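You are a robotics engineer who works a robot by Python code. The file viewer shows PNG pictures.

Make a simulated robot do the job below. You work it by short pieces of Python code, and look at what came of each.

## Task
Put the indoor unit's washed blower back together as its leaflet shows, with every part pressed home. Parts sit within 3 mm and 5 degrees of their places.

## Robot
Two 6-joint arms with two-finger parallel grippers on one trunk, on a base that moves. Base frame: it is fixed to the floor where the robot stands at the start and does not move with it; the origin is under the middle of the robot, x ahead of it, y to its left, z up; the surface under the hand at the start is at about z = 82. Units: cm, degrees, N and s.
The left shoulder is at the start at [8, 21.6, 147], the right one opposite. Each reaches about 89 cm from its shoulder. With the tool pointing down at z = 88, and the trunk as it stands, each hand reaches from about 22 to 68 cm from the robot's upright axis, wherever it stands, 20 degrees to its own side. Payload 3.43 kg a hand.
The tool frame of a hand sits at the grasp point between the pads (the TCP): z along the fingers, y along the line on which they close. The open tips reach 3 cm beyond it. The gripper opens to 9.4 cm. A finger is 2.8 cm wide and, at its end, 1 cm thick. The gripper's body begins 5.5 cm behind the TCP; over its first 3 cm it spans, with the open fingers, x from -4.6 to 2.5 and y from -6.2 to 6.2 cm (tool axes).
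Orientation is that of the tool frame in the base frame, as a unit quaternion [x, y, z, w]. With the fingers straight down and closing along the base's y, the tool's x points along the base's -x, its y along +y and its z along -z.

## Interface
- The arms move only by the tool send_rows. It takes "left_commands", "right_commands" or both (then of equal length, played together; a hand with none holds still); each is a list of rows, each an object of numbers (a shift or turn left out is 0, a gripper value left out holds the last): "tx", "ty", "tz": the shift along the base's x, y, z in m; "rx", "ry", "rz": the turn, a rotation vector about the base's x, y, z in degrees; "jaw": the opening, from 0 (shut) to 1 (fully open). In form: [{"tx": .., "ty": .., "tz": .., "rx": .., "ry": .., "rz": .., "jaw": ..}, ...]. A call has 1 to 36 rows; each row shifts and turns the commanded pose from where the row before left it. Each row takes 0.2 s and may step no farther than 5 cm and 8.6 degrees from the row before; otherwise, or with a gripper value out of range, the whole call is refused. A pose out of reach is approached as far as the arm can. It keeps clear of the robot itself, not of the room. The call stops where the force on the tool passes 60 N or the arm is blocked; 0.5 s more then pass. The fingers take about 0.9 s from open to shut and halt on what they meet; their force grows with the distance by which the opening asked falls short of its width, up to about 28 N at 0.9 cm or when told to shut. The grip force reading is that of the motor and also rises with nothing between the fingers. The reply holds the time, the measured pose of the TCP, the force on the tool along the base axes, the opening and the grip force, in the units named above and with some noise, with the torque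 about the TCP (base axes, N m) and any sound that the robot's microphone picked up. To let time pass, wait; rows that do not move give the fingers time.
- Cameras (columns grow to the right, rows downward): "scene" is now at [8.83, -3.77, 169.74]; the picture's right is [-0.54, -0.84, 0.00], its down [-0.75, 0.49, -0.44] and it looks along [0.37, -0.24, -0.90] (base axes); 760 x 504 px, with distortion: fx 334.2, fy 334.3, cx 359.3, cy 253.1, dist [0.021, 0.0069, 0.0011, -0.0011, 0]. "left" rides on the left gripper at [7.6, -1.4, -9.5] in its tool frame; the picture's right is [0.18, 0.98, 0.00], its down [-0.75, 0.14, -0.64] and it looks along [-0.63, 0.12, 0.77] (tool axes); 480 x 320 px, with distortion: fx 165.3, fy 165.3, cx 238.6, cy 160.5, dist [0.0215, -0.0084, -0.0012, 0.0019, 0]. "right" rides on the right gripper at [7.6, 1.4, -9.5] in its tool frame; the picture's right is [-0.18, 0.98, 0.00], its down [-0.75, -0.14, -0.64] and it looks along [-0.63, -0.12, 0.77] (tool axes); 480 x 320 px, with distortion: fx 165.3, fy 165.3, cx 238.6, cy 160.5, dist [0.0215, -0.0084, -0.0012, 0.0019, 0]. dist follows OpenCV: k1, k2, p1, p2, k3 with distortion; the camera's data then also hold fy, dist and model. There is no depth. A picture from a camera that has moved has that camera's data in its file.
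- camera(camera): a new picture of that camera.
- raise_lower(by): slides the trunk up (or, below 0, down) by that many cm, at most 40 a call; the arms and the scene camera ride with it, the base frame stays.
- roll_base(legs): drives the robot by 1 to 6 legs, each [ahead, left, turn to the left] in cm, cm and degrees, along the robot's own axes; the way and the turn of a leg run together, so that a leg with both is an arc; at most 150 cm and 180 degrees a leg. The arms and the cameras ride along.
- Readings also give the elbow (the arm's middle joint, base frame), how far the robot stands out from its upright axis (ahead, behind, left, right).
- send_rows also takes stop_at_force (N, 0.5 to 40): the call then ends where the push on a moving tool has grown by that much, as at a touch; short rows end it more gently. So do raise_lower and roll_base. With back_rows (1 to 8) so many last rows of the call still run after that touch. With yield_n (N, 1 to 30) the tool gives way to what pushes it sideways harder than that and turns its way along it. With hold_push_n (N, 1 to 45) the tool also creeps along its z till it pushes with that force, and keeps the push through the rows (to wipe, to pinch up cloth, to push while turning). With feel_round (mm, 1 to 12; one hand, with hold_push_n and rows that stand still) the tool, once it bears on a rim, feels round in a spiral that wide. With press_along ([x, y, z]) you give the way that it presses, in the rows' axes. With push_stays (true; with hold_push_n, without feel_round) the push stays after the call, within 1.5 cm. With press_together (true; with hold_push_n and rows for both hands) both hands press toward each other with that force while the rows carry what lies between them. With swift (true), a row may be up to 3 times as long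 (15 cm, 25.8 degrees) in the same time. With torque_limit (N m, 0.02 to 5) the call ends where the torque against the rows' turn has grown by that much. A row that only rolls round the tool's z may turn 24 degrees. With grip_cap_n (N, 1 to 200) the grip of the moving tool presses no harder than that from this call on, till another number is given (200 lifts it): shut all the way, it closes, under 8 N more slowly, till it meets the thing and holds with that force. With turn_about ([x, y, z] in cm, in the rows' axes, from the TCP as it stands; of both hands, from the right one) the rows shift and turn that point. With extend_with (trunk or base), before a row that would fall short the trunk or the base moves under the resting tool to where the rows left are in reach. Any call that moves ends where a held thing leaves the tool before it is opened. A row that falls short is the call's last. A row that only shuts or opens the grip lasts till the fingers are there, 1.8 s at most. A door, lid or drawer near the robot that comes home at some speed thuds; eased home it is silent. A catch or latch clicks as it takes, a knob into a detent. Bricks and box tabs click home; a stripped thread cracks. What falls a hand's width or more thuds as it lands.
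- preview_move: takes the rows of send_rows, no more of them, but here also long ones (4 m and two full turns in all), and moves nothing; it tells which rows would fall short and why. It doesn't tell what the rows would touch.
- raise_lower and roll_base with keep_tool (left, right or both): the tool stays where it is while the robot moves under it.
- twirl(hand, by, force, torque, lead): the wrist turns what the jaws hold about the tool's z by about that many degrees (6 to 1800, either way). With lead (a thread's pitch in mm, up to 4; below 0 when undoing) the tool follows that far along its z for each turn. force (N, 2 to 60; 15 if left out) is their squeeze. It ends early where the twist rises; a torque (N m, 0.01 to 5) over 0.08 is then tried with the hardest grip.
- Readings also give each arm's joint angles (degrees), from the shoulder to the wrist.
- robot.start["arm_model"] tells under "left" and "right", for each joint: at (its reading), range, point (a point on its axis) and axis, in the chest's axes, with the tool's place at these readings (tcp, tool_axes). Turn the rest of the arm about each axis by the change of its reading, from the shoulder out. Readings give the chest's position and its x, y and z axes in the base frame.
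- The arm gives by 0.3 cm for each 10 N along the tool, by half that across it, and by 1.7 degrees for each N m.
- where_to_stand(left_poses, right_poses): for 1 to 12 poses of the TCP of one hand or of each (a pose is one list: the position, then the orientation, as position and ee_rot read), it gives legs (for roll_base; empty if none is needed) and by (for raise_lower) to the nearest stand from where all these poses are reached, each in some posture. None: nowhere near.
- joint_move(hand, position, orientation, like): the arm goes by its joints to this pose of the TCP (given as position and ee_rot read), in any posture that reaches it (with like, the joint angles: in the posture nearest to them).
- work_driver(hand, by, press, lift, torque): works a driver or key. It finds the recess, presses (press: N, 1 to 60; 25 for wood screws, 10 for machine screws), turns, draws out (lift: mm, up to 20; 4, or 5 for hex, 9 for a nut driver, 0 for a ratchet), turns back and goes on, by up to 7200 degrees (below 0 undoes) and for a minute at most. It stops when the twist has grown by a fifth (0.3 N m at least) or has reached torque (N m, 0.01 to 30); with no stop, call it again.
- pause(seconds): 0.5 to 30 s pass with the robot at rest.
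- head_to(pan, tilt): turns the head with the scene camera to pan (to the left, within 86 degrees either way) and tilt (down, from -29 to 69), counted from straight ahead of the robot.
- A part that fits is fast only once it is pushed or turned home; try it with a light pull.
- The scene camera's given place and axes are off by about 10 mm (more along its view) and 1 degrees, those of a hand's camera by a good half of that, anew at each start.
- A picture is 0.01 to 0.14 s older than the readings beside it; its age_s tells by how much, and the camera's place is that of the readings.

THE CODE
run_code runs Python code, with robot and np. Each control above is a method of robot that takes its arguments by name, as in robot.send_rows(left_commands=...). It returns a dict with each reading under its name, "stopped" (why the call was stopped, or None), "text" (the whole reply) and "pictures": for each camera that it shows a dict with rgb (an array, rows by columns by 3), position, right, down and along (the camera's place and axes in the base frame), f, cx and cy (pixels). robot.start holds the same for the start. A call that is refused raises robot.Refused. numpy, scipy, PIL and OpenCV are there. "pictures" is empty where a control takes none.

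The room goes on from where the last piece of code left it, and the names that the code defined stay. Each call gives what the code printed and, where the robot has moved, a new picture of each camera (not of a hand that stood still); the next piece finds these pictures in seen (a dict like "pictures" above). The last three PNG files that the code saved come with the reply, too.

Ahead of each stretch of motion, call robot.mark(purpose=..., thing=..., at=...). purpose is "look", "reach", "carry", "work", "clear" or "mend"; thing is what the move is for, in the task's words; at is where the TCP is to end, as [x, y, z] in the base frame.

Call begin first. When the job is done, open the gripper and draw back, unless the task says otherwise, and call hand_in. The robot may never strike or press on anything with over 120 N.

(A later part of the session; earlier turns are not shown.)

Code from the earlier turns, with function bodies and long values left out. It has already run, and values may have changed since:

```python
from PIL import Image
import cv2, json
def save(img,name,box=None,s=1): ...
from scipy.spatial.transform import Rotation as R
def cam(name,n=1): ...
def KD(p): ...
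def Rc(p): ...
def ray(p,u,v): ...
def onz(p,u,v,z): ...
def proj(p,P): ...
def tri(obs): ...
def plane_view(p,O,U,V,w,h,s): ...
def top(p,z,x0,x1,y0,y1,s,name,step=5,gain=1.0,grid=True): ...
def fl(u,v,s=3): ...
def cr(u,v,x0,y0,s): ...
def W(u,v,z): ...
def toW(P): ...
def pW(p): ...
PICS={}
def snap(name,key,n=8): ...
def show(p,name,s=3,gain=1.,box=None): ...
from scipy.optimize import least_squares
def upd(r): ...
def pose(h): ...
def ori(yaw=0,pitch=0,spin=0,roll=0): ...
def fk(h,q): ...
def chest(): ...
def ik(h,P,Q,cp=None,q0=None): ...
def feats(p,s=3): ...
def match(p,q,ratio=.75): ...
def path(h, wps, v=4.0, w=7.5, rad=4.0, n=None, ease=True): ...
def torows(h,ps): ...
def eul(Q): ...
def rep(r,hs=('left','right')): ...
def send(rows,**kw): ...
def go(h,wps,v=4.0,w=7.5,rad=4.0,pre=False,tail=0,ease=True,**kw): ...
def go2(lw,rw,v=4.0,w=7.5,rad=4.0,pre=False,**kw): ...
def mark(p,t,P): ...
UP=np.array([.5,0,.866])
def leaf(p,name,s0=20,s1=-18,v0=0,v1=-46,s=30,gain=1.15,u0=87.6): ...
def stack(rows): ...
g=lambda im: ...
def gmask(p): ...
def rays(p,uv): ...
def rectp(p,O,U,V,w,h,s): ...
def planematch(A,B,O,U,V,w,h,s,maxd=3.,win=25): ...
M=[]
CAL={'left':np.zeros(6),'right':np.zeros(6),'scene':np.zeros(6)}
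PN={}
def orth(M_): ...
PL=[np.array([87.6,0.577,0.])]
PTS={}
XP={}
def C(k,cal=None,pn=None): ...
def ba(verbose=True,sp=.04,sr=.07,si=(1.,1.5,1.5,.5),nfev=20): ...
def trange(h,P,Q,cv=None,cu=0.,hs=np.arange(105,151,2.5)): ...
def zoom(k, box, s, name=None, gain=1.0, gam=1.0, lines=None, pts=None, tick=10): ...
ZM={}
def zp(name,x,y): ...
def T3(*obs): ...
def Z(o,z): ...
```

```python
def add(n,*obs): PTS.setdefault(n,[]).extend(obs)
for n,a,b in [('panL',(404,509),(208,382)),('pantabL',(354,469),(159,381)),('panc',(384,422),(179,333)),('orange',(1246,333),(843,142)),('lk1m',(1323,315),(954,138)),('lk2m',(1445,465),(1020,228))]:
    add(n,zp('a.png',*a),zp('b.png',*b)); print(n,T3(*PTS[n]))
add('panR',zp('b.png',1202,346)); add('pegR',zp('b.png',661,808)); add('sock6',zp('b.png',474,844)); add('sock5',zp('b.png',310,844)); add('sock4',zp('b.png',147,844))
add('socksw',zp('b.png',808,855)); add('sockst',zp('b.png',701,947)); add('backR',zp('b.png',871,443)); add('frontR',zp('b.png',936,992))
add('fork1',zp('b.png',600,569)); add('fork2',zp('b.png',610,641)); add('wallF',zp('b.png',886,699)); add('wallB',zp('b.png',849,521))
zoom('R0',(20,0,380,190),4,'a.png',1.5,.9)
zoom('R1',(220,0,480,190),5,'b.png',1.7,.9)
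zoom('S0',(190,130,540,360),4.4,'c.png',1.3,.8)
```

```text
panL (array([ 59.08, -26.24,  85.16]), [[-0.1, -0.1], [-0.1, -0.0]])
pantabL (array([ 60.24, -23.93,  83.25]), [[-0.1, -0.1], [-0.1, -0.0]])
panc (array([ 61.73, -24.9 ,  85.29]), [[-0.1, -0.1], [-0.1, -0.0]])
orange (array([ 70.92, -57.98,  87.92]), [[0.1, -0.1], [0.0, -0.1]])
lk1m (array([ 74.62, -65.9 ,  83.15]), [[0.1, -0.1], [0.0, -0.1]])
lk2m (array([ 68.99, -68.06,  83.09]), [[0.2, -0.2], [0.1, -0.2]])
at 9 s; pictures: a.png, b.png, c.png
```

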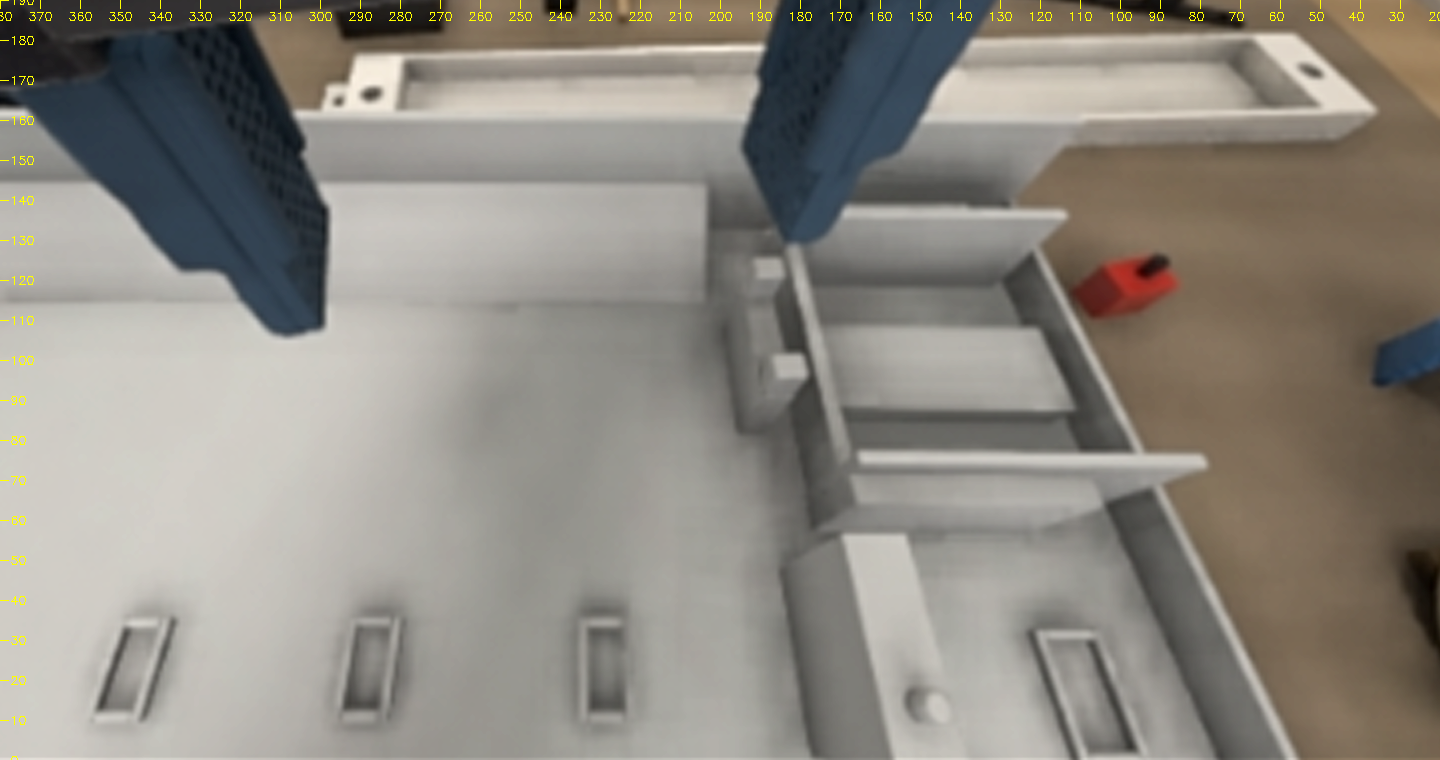

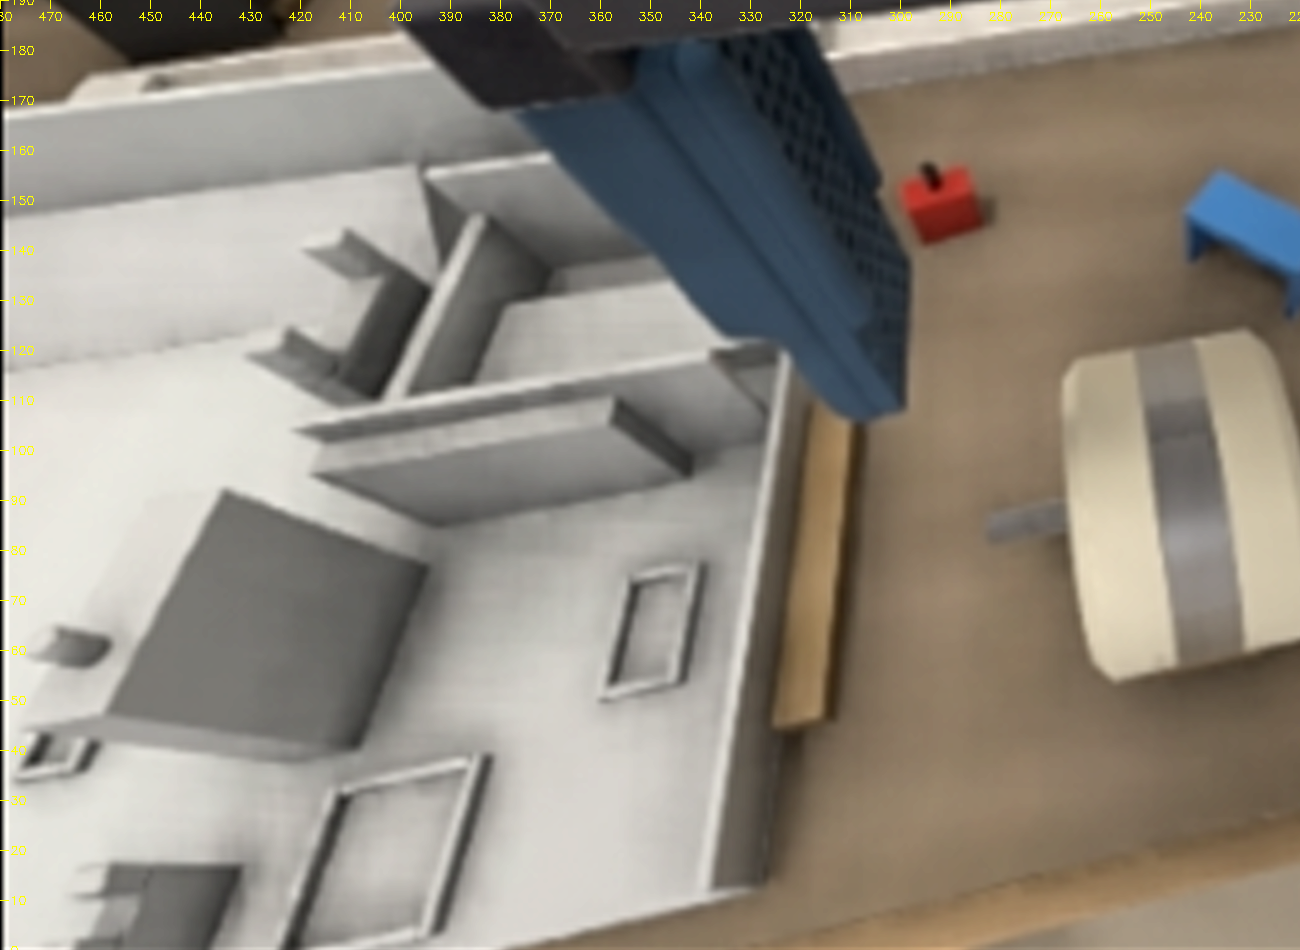

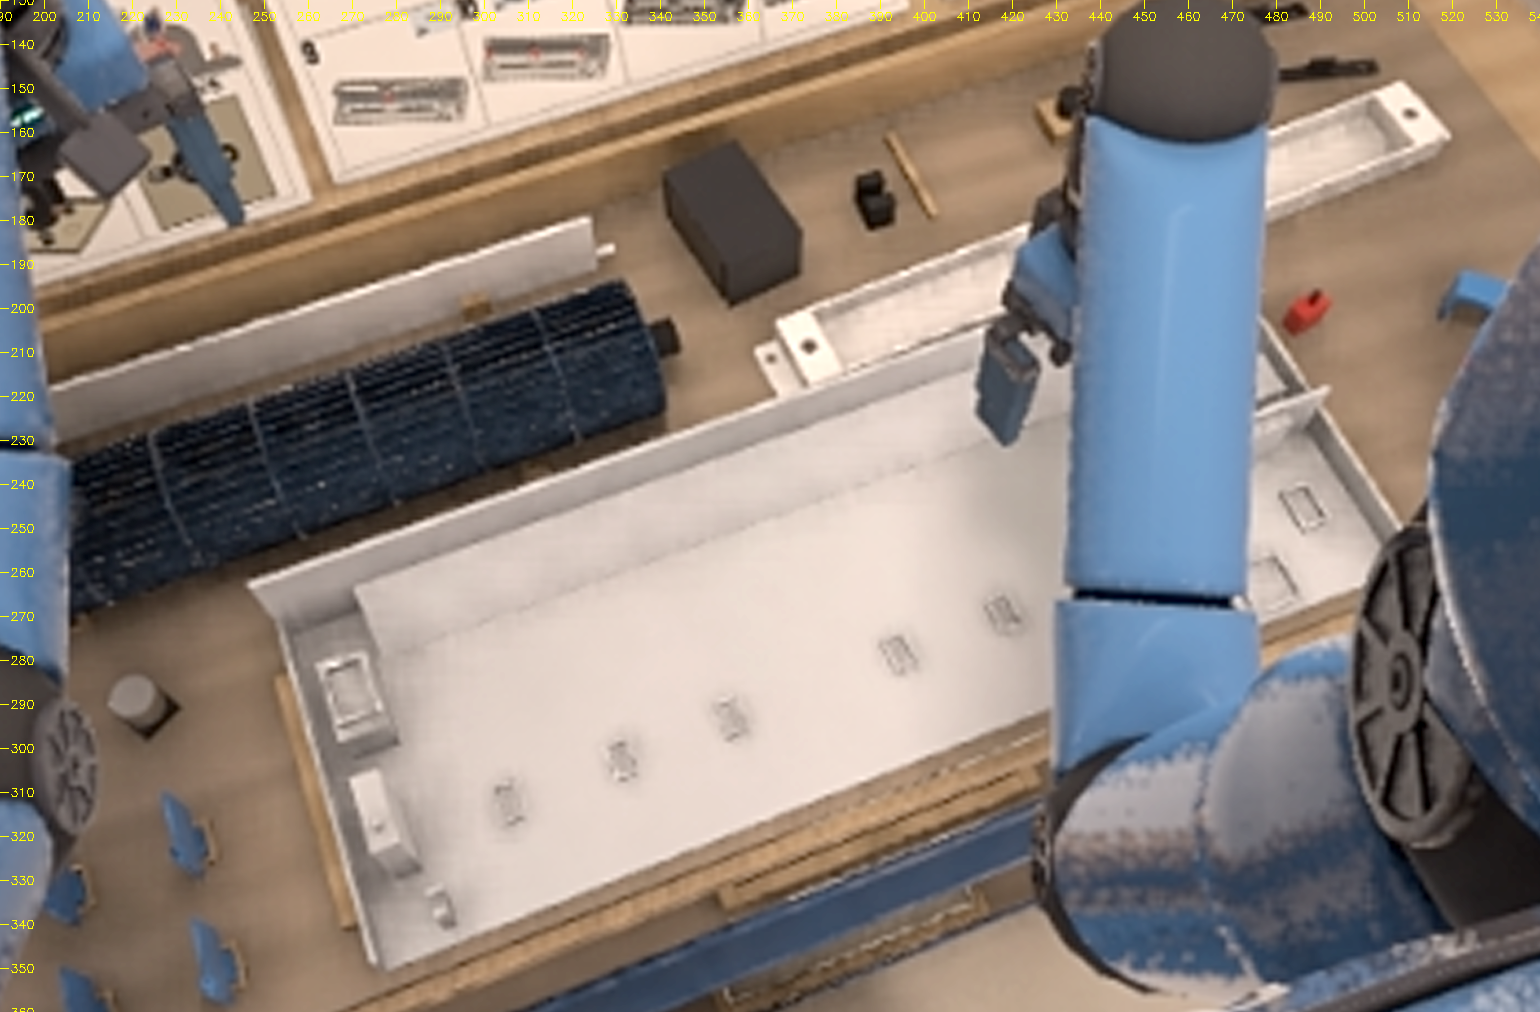

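```python
A=lambda x,y:zp('a.png',x,y);B=lambda x,y:zp('b.png',x,y);Cc=lambda x,y:zp('c.png',x,y)
add('panL',A(372,94),Cc(809,346));add('pantabL',A(338,101),Cc(771,358));add('panR',A(1311,70),Cc(1411,113))
add('sock4',A(134,670),Cc(897,654));add('sock5',A(371,669),Cc(1003,614));add('sock6',A(603,670));add('socksw',A(1086,693),B(653,627),Cc(1303,506))
add('sockst',B(386,853));add('pegR',A(934,709));add('backR',A(1088,119));add('fork1',A(768,267));add('fork2',A(789,364));add('wallF',A(1205,461),Cc(1329,388));add('wallB',A(1066,214));add('frontR',B(704,893))
add('backL',Cc(249,583),('L0',400-490/4,150-522/4)); add('stepT',Cc(133,697),('L0',400-316/4,150-465/4))
add('swtip',A(1158,262),B(929,170),('S2',340+943/6,200+555/6))
s=ba()
for n,x in XP.items(): print(n,x.round(2))
```

```text
left [-0.1   0.52 -0.28 -0.41  0.19 -0.48  2.12  0.07  0.62  0.13] +- [0.17 0.09 0.12 0.15 0.09 0.07 0.28 0.25 0.26 0.06]
right [ 0.13 -0.11 -0.05  0.05 -0.51  0.13  0.24 -0.49 -1.02 -0.25] +- [0.2  0.16 0.22 0.25 0.17 0.11 0.69 1.06 0.86 0.13]
scene [ 0.2  -0.43  1.95 -0.6  -0.16  0.23  0.58  2.09 -0.78 -0.41] +- [0.23 0.26 0.43 0.16 0.12 0.09 0.47 0.76 0.72 0.24]
plane [88.73   0.57  -0.002] cost 194.50480212194168 1400
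{'L0L1': 0.19, 'L0L3': 0.18, 'L0L4': 0.14, 'L0S0': 0.09, 'L0S1': 0.11, 'L0S2': 0.14, 'L1L4': 0.26, 'L1S0': 0.14, 'L1S1': 0.15, 'L1S2': 0.17, 'L1R1': 0.15, 'L2L3': 0.31, 'L2S0': 0.27, 'L2S2': 0.29, 'L3L4': 0.49, 'L3S0': 0.34, 'L3S1': 0.27, 'L3S2': 0.22, 'L4S0': 0.39, 'L4S1': 0.62, 'L4S2': 0.28, 'S0S1': 0.12, 'S0S2': 0.11, 'S1R0': 0.07, 'S2R0': 0.08}
L0 [ 0.01 -0.01 -0.01  0.   -0.02  0.04] []
L1 [-0.   -0.02  0.01  0.07 -0.04 -0.02] []
L2 [-0.03  0.01  0.   -0.03  0.02  0.03] 
L3 [ 0.02  0.06 -0.01 -0.08  0.06 -0.2 ] 
L4 [ 0.01 -0.03  0.01  0.08 -0.01  0.03] 
R0 [-0.01  0.02 -0.01  0.01  0.04  0.01] []
R1 [ 0.01 -0.02  0.01 -0.02 -0.03 -0.02] []
S0 [-0.   -0.01 -0.   -0.02  0.03 -0.02] []
S1 [-0.01  0.    0.01  0.02 -0.01  0.01] 
S2 [ 0.01  0.01 -0.01  0.01 -0.01  0.01] []
panL [ 59.2  -26.35  85.02]
pantabL [ 60.32 -24.03  83.27]
panc [ 61.82 -24.98  85.29]
orange [ 70.97 -58.04  87.95]
lk1m [ 74.67 -65.97  83.17]
lk2m [ 69.04 -68.11  83.14]
panR [ 60.62 -73.87  85.39]
pegR [ 36.57 -43.47  91.03]
sock6 [ 37.31 -37.03  83.82]
sock5 [ 37.41 -30.13  83.63]
sock4 [ 37.47 -23.1   83.53]
socksw [ 36.71 -51.02  83.97]
sockst [ 32.95 -46.02  84.  ]
backR [ 52.45 -54.76  91.15]
frontR [ 30.62 -54.4   86.3 ]
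fork1 [ 47.69 -42.79  88.93]
fork2 [ 44.68 -43.01  88.2 ]
wallF [ 41.69 -53.88  89.  ]
wallB [ 49.79 -53.92  88.99]
backL [53.06 11.12 91.27]
stepT [51.6  20.19 85.65]
swtip [ 49.21 -58.63  86.5 ]
at 9 s; pictures: none, as the robot has not moved
```

```python
def circ(c,ax,r,n=32):
    ax=np.array(ax,float);ax/=np.linalg.norm(ax); a=np.cross(ax,[0,0,1] if abs(ax[2])<.9 else [1,0,0]);a/=np.linalg.norm(a);b=np.cross(ax,a)
    t=np.linspace(0,2*np.pi,n+1)[:,None]; return np.array(c)+r*(np.cos(t)*a+np.sin(t)*b)
def rect(c,du,dv,yaw=0):
    return np.array(c,float)+R.from_euler('z',yaw,degrees=True).apply([[du/2*a,dv/2*b,0] for a,b in[(1,1),(1,-1),(-1,-1),(-1,1),(1,1)]])
def box(c,du,dv,z0,z1,yaw=0):
    a=rect([c[0],c[1],z0],du,dv,yaw);b=rect([c[0],c[1],z1],du,dv,yaw); return [a,b]+[[a[i],b[i]] for i in range(4)]
# rotor silhouette rays
sil=[('L0',400-x/4,150-y/4) for x,y in [(280,261),(495,365),(620,428),(752,498),(903,576),(480,139),(685,227),(806,278),(945,335),(1095,397)]]
sil+=[('L1',320-x/5,150-y/5) for x,y in [(10,478),(85,492),(10,204),(175,234)]]
def f(x):
    c=np.array([x[0],10,x[1]]);ax=np.array([x[2],1,0]);ax/=np.linalg.norm(ax);o=[]
    for k,u,v in sil:
        p,d=ray(C(k),u,v);n=np.cross(d,ax);n/=np.linalg.norm(n);o.append(abs((p-c)@n)-x[3])
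    return o
q=least_squares(f,[64,87,0,4.5]);print(q.x,np.round(q.fun,2))
ro=q.x
def rotl(v0,v1,r): return [circ([ro[0]+ro[2]*(v-10),v,ro[1]],[ro[2],1,0],r) for v in (v0,v1)]
ls=rotl(-14,35,ro[3])+rotl(-14,-16.5,1.0)
zoom('S2',(150,205,380,300),6,'a.png',1.5,.7,lines=ls)
a=zoom('L1',(255,40,330,135),7,None,1.2,.7,lines=ls)
b=zoom('L1',(175,70,210,110),16,'b1',1.5,.6);c=zoom('S2',(392,222,417,248),24,'b2',1.5,.6);
Image.fromarray(stack([[b,c]])).save('b.png')
d=zoom('S0',(250,265,300,350),8,'c1',1.2,1);
Image.fromarray(stack([[d,a]])).save('c.png')
```

```text
[ 54.47533304 124.77431687   0.00084832   0.1473376 ] [ 0.   -0.   -0.    0.    0.01  0.01  0.   -0.    0.    0.   -0.   -0.01 -0.01 -0.  ]
at 9 s; pictures: a.png, b.png, c.png
```

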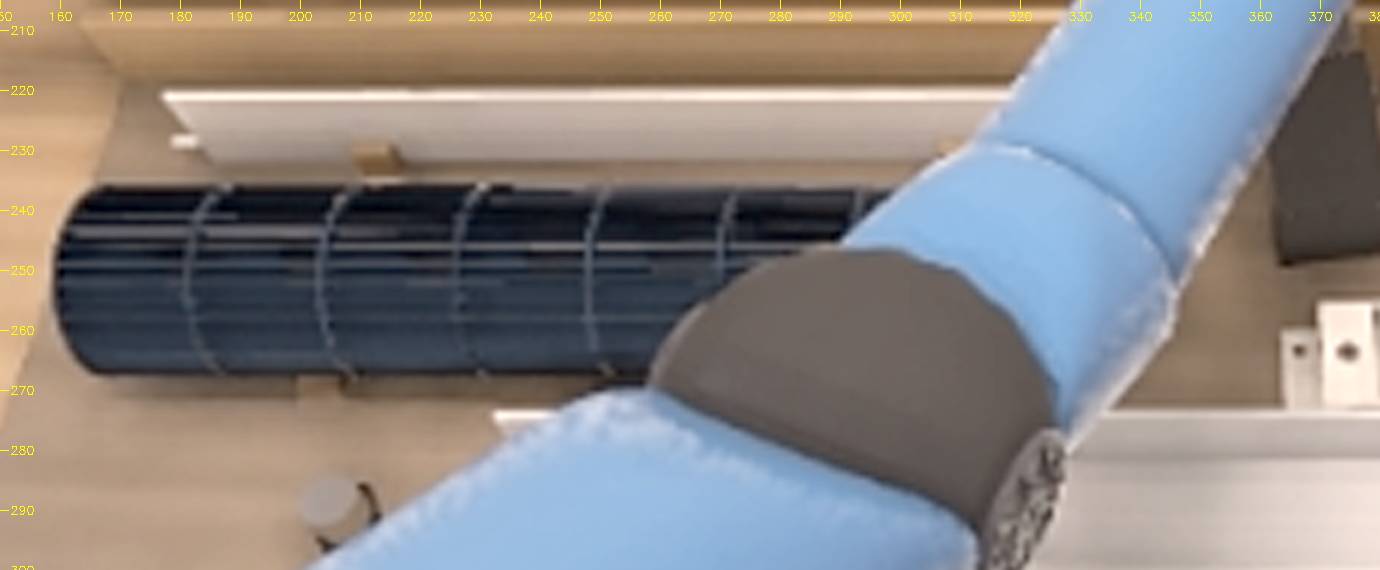

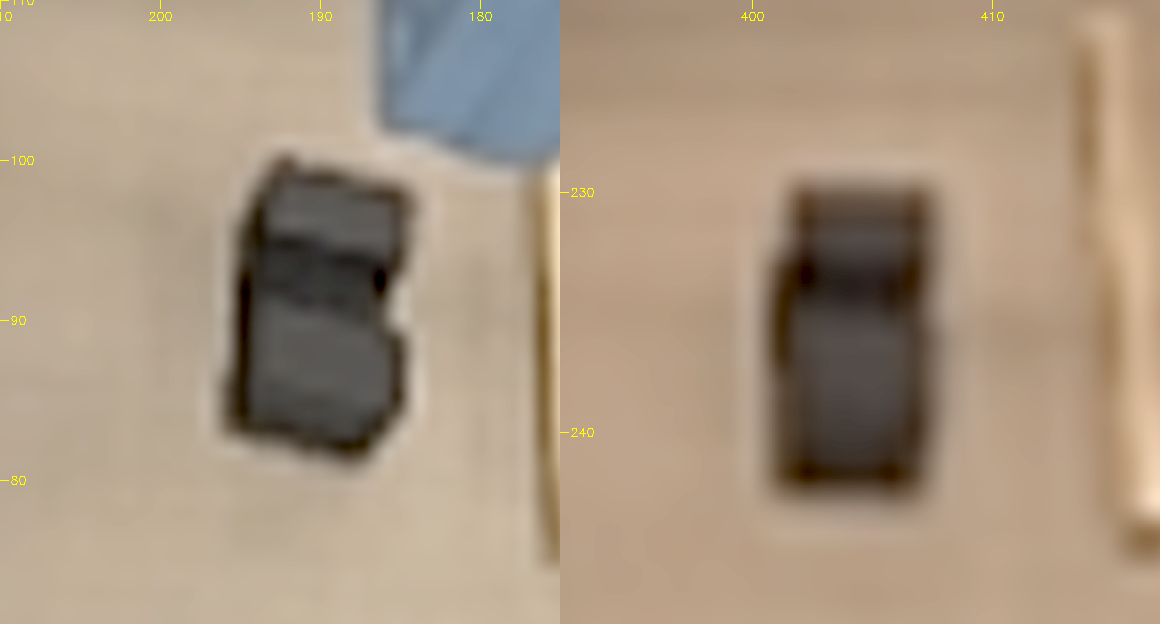

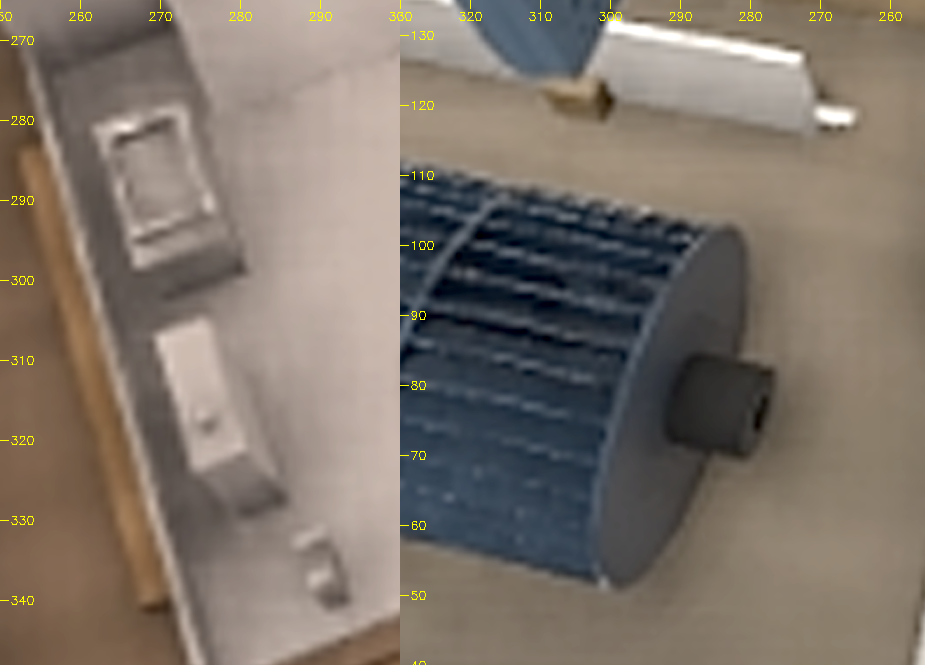

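```python
sil+=[('S2',150+x/6,205+y/6) for x,y in [(150,185),(450,185),(800,187),(150,375),(420,375),(580,374)]]
q=least_squares(f,[64,87,0,4.5]);print(q.x,np.round(q.fun,2))
ro=q.x
ls=rotl(-13.3,34.5,ro[3])+rotl(-13.3,-15.5,1.0)
zoom('S2',(150,205,380,300),6,'a.png',1.5,.7,lines=ls)
a=zoom('L1',(255,40,330,135),7,None,1.2,.7,lines=ls)
Image.fromarray(a).save('c.png')
print(T3(zp('b1',284,160),zp('b2',788-560,183)),T3(zp('b1',413,190),zp('b2',936-560,186)),T3(zp('b1',224,430),zp('b2',774-560,490)),T3(zp('b1',362,463),zp('b2',922-560,492)))
```

```text
[62.08095353 87.57551038  0.00985843  4.48970589] [ 0.09 -0.07 -0.1  -0.04 -0.05  0.03 -0.08 -0.07  0.01  0.08  0.18  0.06  0.02  0.14 -0.01 -0.01 -0.1  -0.02 -0.   -0.04]
(array([ 70.51, -34.78,  85.83]), [[0.1, -0.0], [0.1, -0.0]]) (array([ 70.48, -36.6 ,  85.76]), [[-0.1, 0.0], [-0.0, 0.0]]) (array([ 67.65, -34.6 ,  83.12]), [[-0.2, -0.0], [-0.1, 0.0]]) (array([ 67.56, -36.48,  83.18]), [[-0.1, 0.0], [-0.1, 0.0]])
at 9 s; pictures: a.png, c.png
```

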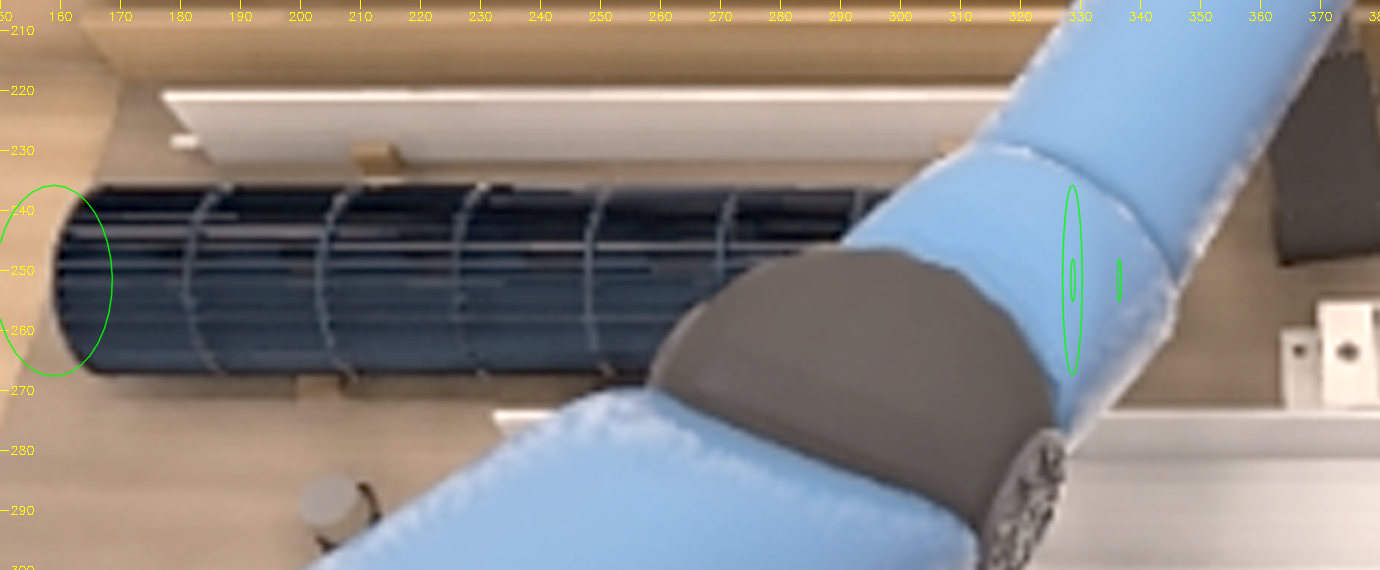

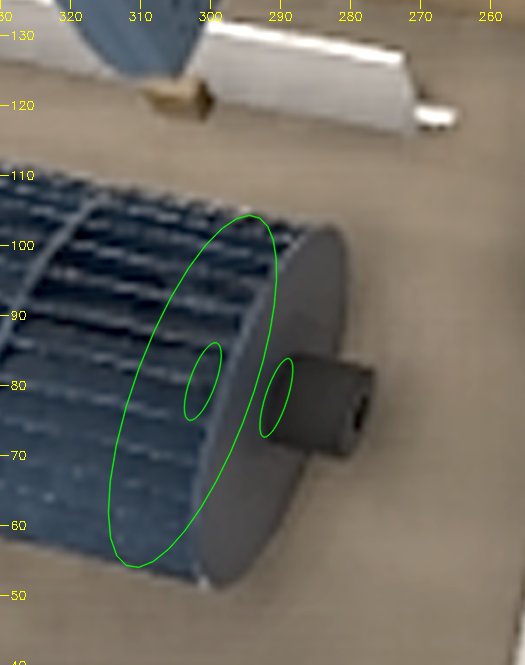

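```python
zoom('S2',(190,355,570,470),4,'a.png',1.5,.7)
zoom('S0',(150,340,450,430),5,'b.png',1.5,.7)
print([Z(('S2',362,422),z) for z in (15,20,25,30,35)])
print([Z(('S2',362,408),z) for z in (5,10,15,20)])
for xy in [(95,121),(187,103),(215,210),(122,232)]: print([Z(zp('c1',*xy),z) for z in (85.5,86.5)])
```

```text
[array([ 24.62, -22.28,  15.  ]), array([ 24.21, -22.29,  20.  ]), array([ 23.79, -22.3 ,  25.  ]), array([ 23.38, -22.31,  30.  ]), array([ 22.97, -22.32,  35.  ])]
[array([ 30.95, -22.29,   5.  ]), array([ 30.37, -22.3 ,  10.  ]), array([ 29.79, -22.31,  15.  ]), array([ 29.21, -22.32,  20.  ])]
[array([49.77,  9.67, 85.5 ]), array([49.29,  9.52, 86.5 ])]
[array([49.23,  6.72, 85.5 ]), array([48.76,  6.6 , 86.5 ])]
[array([45.31,  6.89, 85.5 ]), array([44.89,  6.78, 86.5 ])]
[array([45.73,  9.86, 85.5 ]), array([45.3,  9.7, 86.5])]
at 9 s; pictures: a.png, b.png
```

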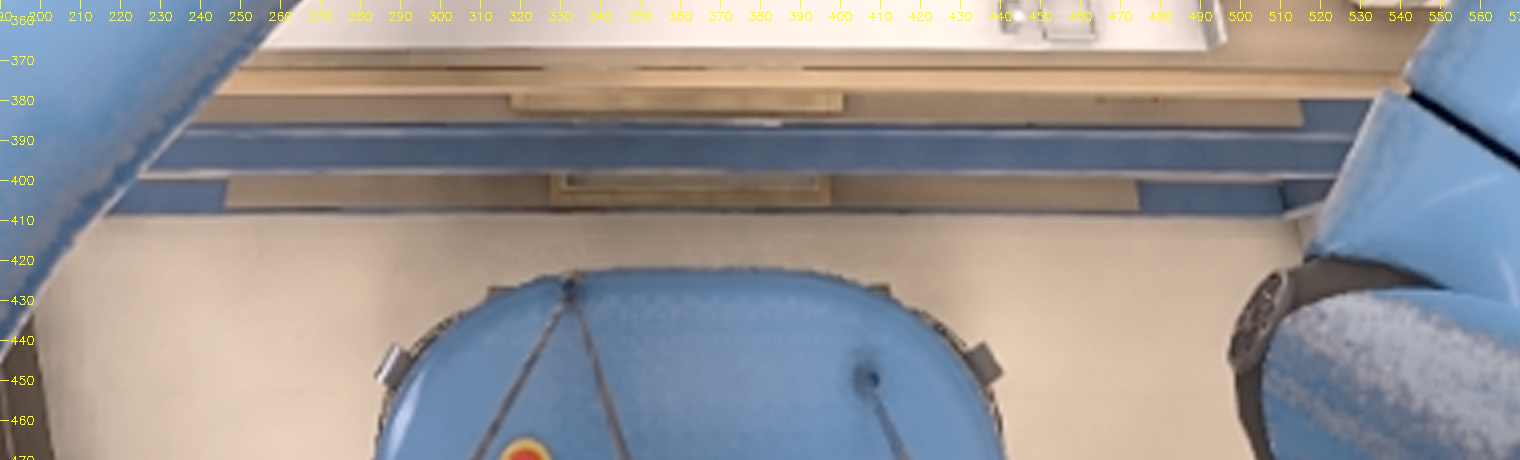

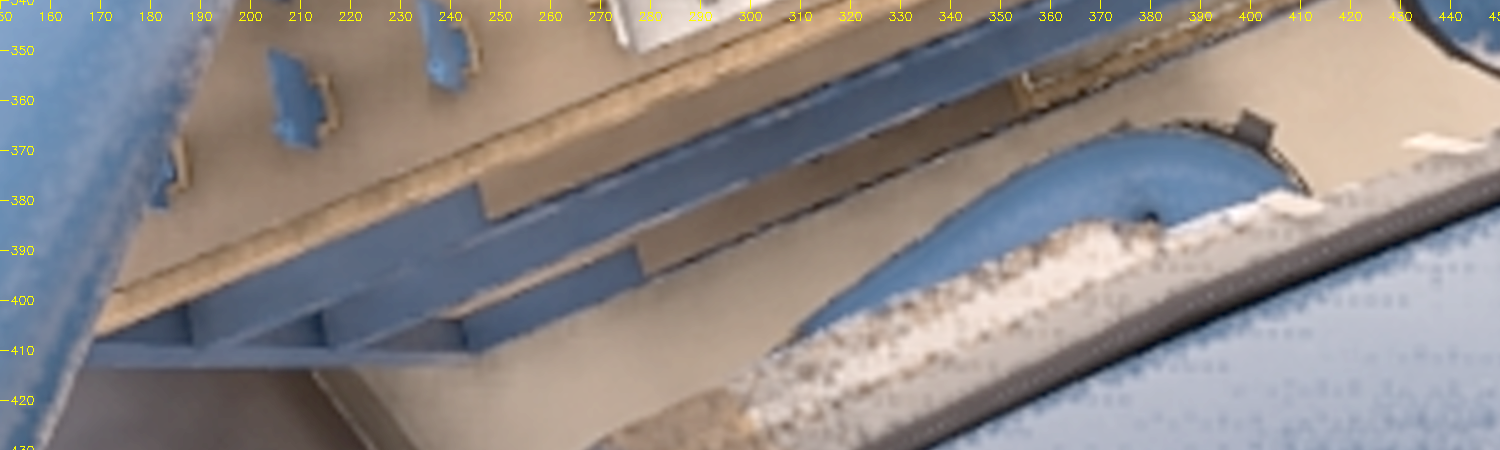

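```python
Qb=ori(-2.5,20)
PLw=(63.5,-35.6,107); PRw=(41,-66,114); QRw=ori(-10,25)
print(ik('left',PLw,Qb),ik('right',PRw,QRw))
print(ik('left',(69.05-1.0,-35.6,87.1),Qb,[2.9,-22.3,134]),ik('left',(45.5,8,95),Qb,[2.9,-22.3,134]),ik('left',(55,-15,98),Qb,[2.9,-22.3,134]))
mark('reach','bearing block',(68,-35.6,87.1))
go2([(PLw,Qb,4.5)],[(PRw,QRw)],v=4,w=7)
L5=snap('left','L5');R2=snap('right','R2')
r=robot.roll_base(legs=[[3,0,0]]);upd(r);rep(r);print(chest())
```

```text
(array([-35.2,  43.8,   0. ,  57.9, -10.8, -84.8,  32.3]), 0.0, array([ 30.5, -16.8, 123.4])) (array([  39.6,    6.9,    0. ,  130.8,   13.4, -115. ,  -21.7]), 0.04, array([ 13.9, -49.1, 111.5]))
(array([-34.3,  48.2,   0. ,  37.1, -11.3, -68.6,  34.7]), 0.0, array([ 35.2, -17.5, 112.6])) (array([  18.5,   -3.2,    0. ,  131.2,    7.4, -109.1,  -17.2]), 0.0, array([12.6, -0.2, 97.6])) (array([ -20.4,   14.6,    0. ,  114.9,   -6.5, -110.4,   14.8]), 0.0, array([22.9, -5.2, 99.9]))
t 11.3 stopped: None
  left [ 63.33 -35.53 107.35] ypr [-2.4 20.  -0. ] F [ 1.   0.3 -0.2] M [0.02 0.   0.04] w 4.46 gf 0.1 q [-35.1, 43.4, 0.0, 59.6, -10.6, -86.0, 32.1]
  right [ 40.9  -65.94 113.85] ypr [-10.2  25.    0.1] F [0.  0.4 0.4] M [-0.02 -0.06  0.02] w 9.4 gf 0.0 q [39.5, 6.7, 0.0, 131.1, 13.4, -115.1, -21.4]
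  >> left joints allow a turn about the tool's z of: [200.0, -140.0]
  >> right joints allow a turn about the tool's z of: [190.0, -150.0]
t 12.9 stopped: None
  left [ 66.57 -35.56 107.22] ypr [-2.4 19.7 -0. ] F [-0.8 -0.4  0.7] M [-0.    0.02  0.02] w 4.46 gf 0.1 q [-35.2, 43.4, 0.0, 59.6, -10.7, -86.1, 32.2]
  right [ 44.37 -65.86 113.78] ypr [-10.1  24.9   0. ] F [-0.1 -0.  -1. ] M [0.   0.03 0.01] w 9.4 gf 0.0 q [39.3, 6.7, 0.0, 131.2, 13.3, -115.1, -21.3]
(array([  3.36432968, -22.38610698, 146.96      ]), array([[ 0.99999846,  0.00419325,  0.0029798 ],
       [-0.00419325,  0.99999846, -0.0001442 ],
       [-0.003     ,  0.0002    ,  1.        ]]))
at 13 s; pictures: scene, right, left
```

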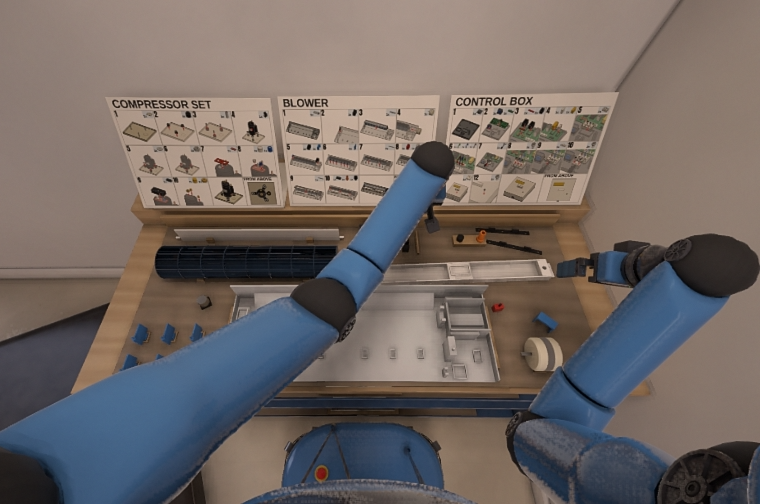

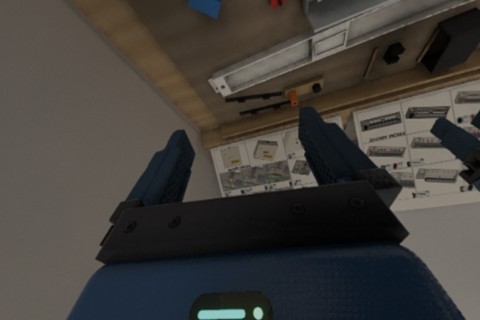

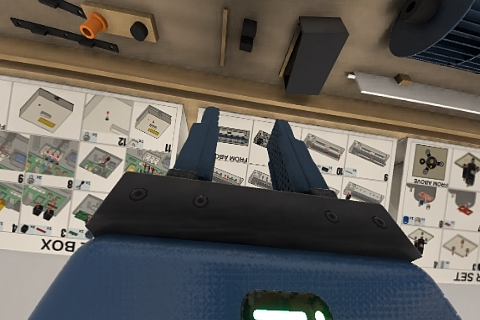

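```python
L6=snap('left','L6');R3=snap('right','R3');S3=snap('scene','S3')
r=robot.raise_lower(by=-13);upd(r);rep(r);print(chest())
L7=snap('left','L7');R4=snap('right','R4');S4=snap('scene','S4')
bb=box((69.05,-35.6),2.95,1.85,83.1,85.8,-2.5)
zoom('L7',(170,40,330,160),8,'a.png',1.3,.6,lines=bb)
zoom('L5',(150,0,400,120),6,'b.png',1.3,.6)
zoom('R2',(140,0,480,140),4.4,'c.png',1.6,.8)
```

```text
t 15.0 stopped: None
  left [ 66.21 -35.69  94.62] ypr [-2.4 20.  -0. ] F [ 0.2 -0.2  0. ] M [-0.02  0.03 -0.02] w 4.46 gf 0.1 q [-35.2, 43.5, 0.0, 59.6, -10.7, -86.1, 32.2]
  right [ 43.96 -65.94 100.88] ypr [-10.2  25.1  -0. ] F [0.  0.3 0.5] M [0.02 0.01 0.02] w 9.4 gf 0.1 q [39.3, 6.8, 0.0, 131.2, 13.3, -115.2, -21.3]
(array([  2.9863467 , -22.32586691, 133.91      ]), array([[ 1.00003593,  0.00438971,  0.00001874],
       [-0.00438971,  1.00003593, -0.00009823],
       [ 0.        ,  0.0001    ,  1.        ]]))
at 15 s; pictures: scene, right, left, a.png, b.png, c.png
```

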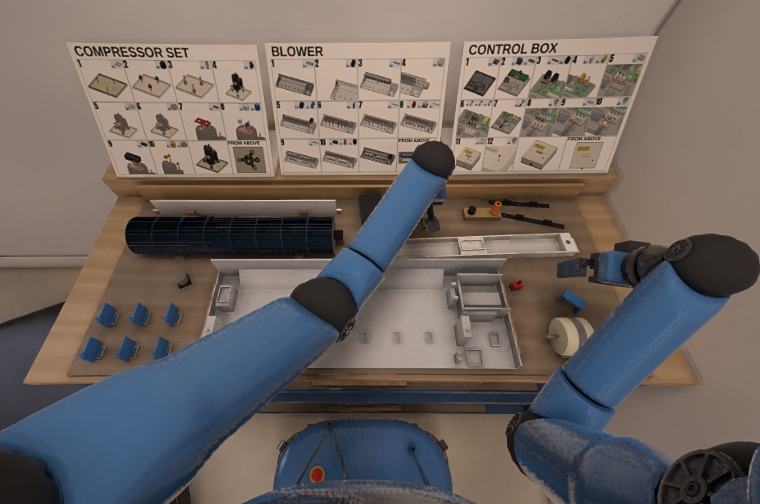

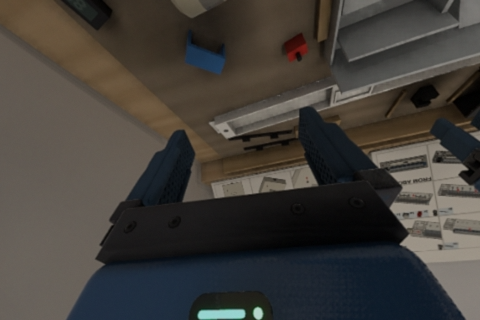

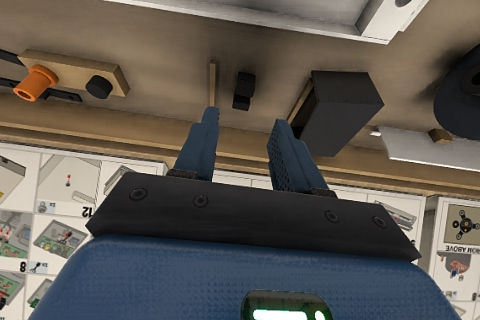

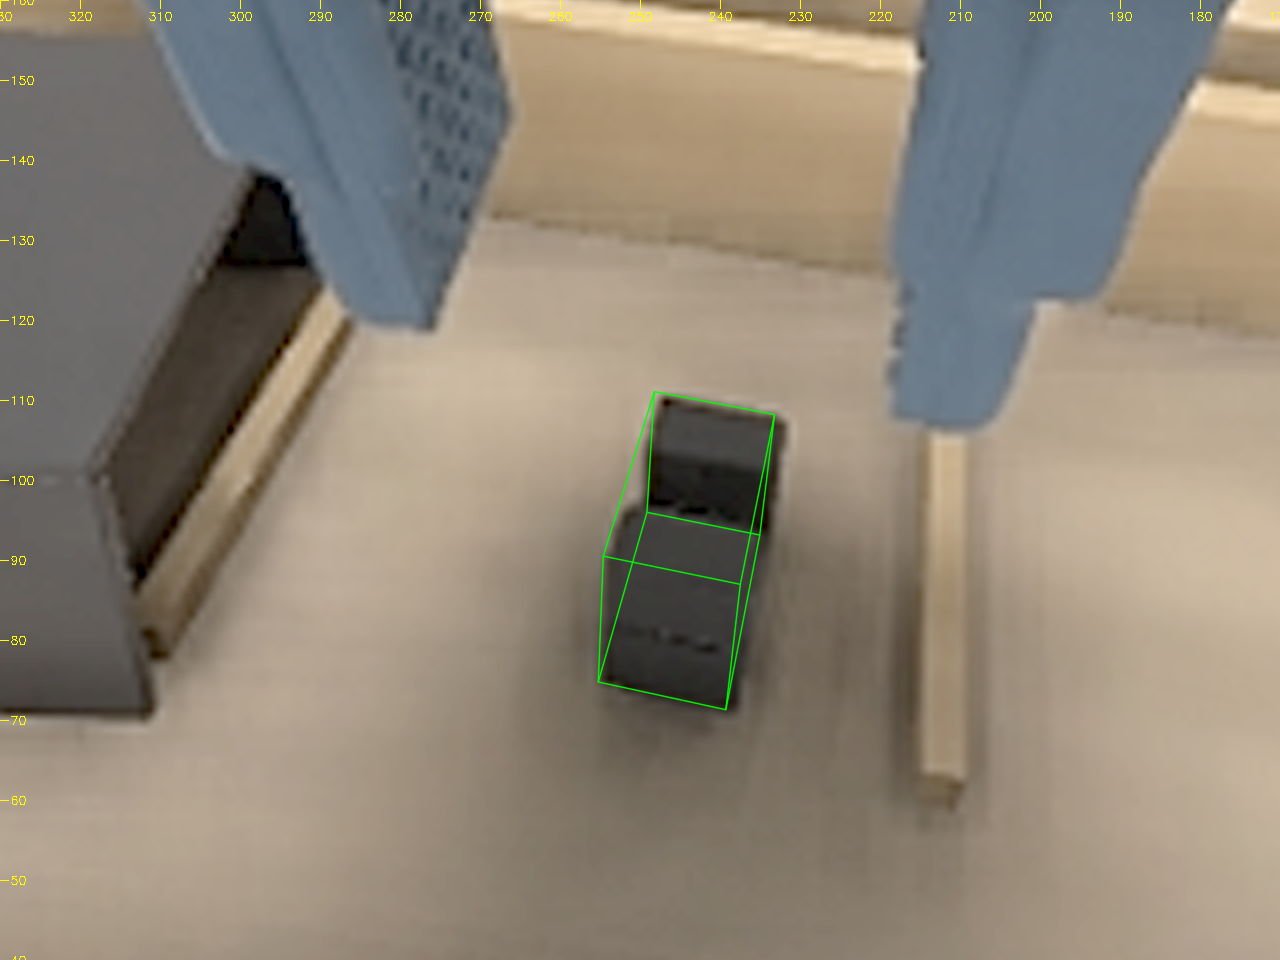

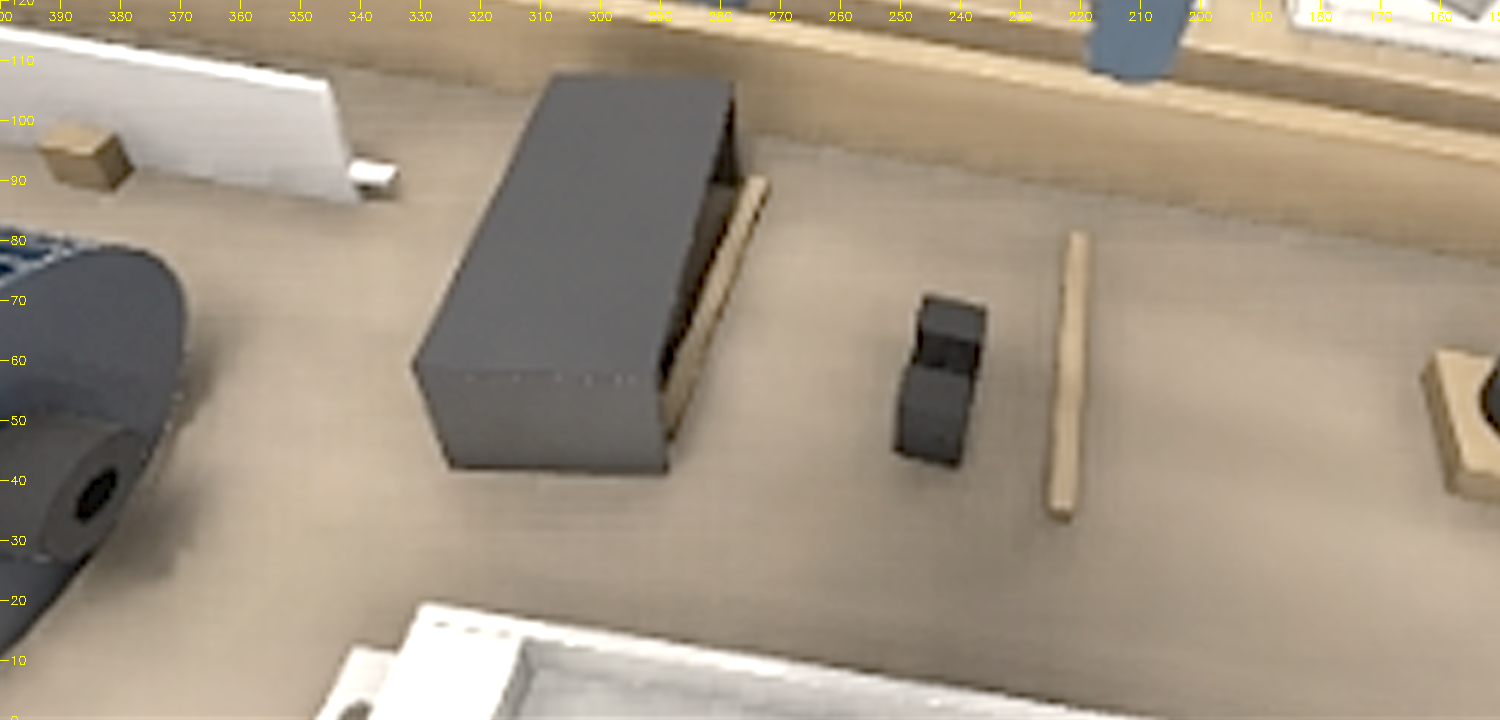

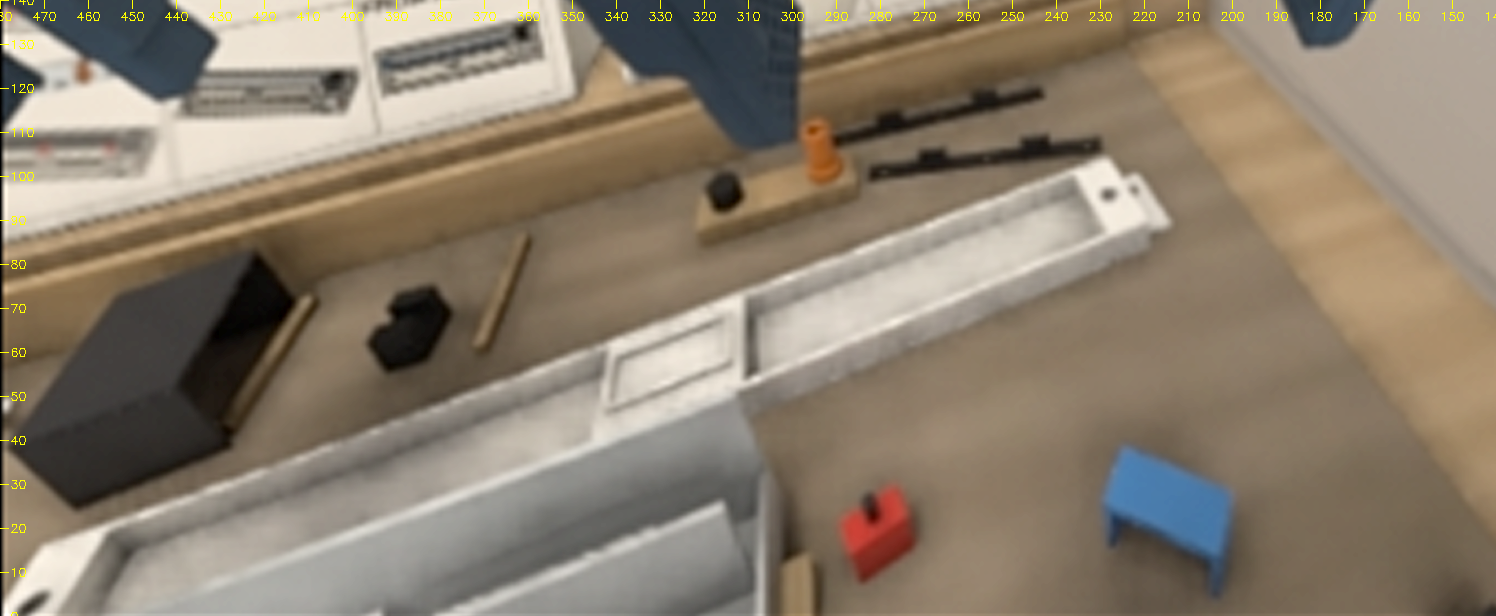

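```python
new=['L5','L6','L7','R2','R3','R4','S3','S4']
LP=(np.array([88.7,42,104])+UP*13,[0,-1,0],-UP,132,30,12)
for a in new:
    for b in ['S4','L1','S0']:
        if a==b: continue
        m=planematch(C(a),C(b),*LP)
        if m and len(m[0])>7: M.append((a,b,*m)); print(a,b,len(m[0]),end='; ')
a=zoom('L2',(280,110,330,165),10,'a1',1.3,.7,tick=5);b=zoom('L2',(160,90,210,145),10,'a2',1.3,.7,tick=5)
c=zoom('L6',(255,108,305,163),10,'a3',1.3,.7,tick=5);d=zoom('L6',(190,95,240,150),10,'a4',1.3,.7,tick=5)
Image.fromarray(stack([[a,b],[c,d]])).save('a.png')
a=zoom('R1',(285,95,335,150),10,'b1',2,.7,tick=5);b=zoom('R1',(160,115,210,170),10,'b2',2,.7,tick=5)
Image.fromarray(stack([[a,b]])).save('b.png')
zoom('S4',(70,245,270,370),7.5,'c.png',1.4,.9)
```

```text
L5 S4 70; L5 L1 21; L5 S0 32; L6 S4 65; L6 L1 15; L6 S0 41; L7 S4 17; L7 L1 10; L7 S0 13; R2 S4 43; R2 L1 19; R2 S0 45; R3 S4 49; R3 L1 21; R3 S0 54; R4 S4 31; R4 S0 32; S3 S4 116; S3 L1 84; S3 S0 98; S4 L1 95; S4 S0 95;
at 15 s; pictures: a.png, b.png, c.png
```

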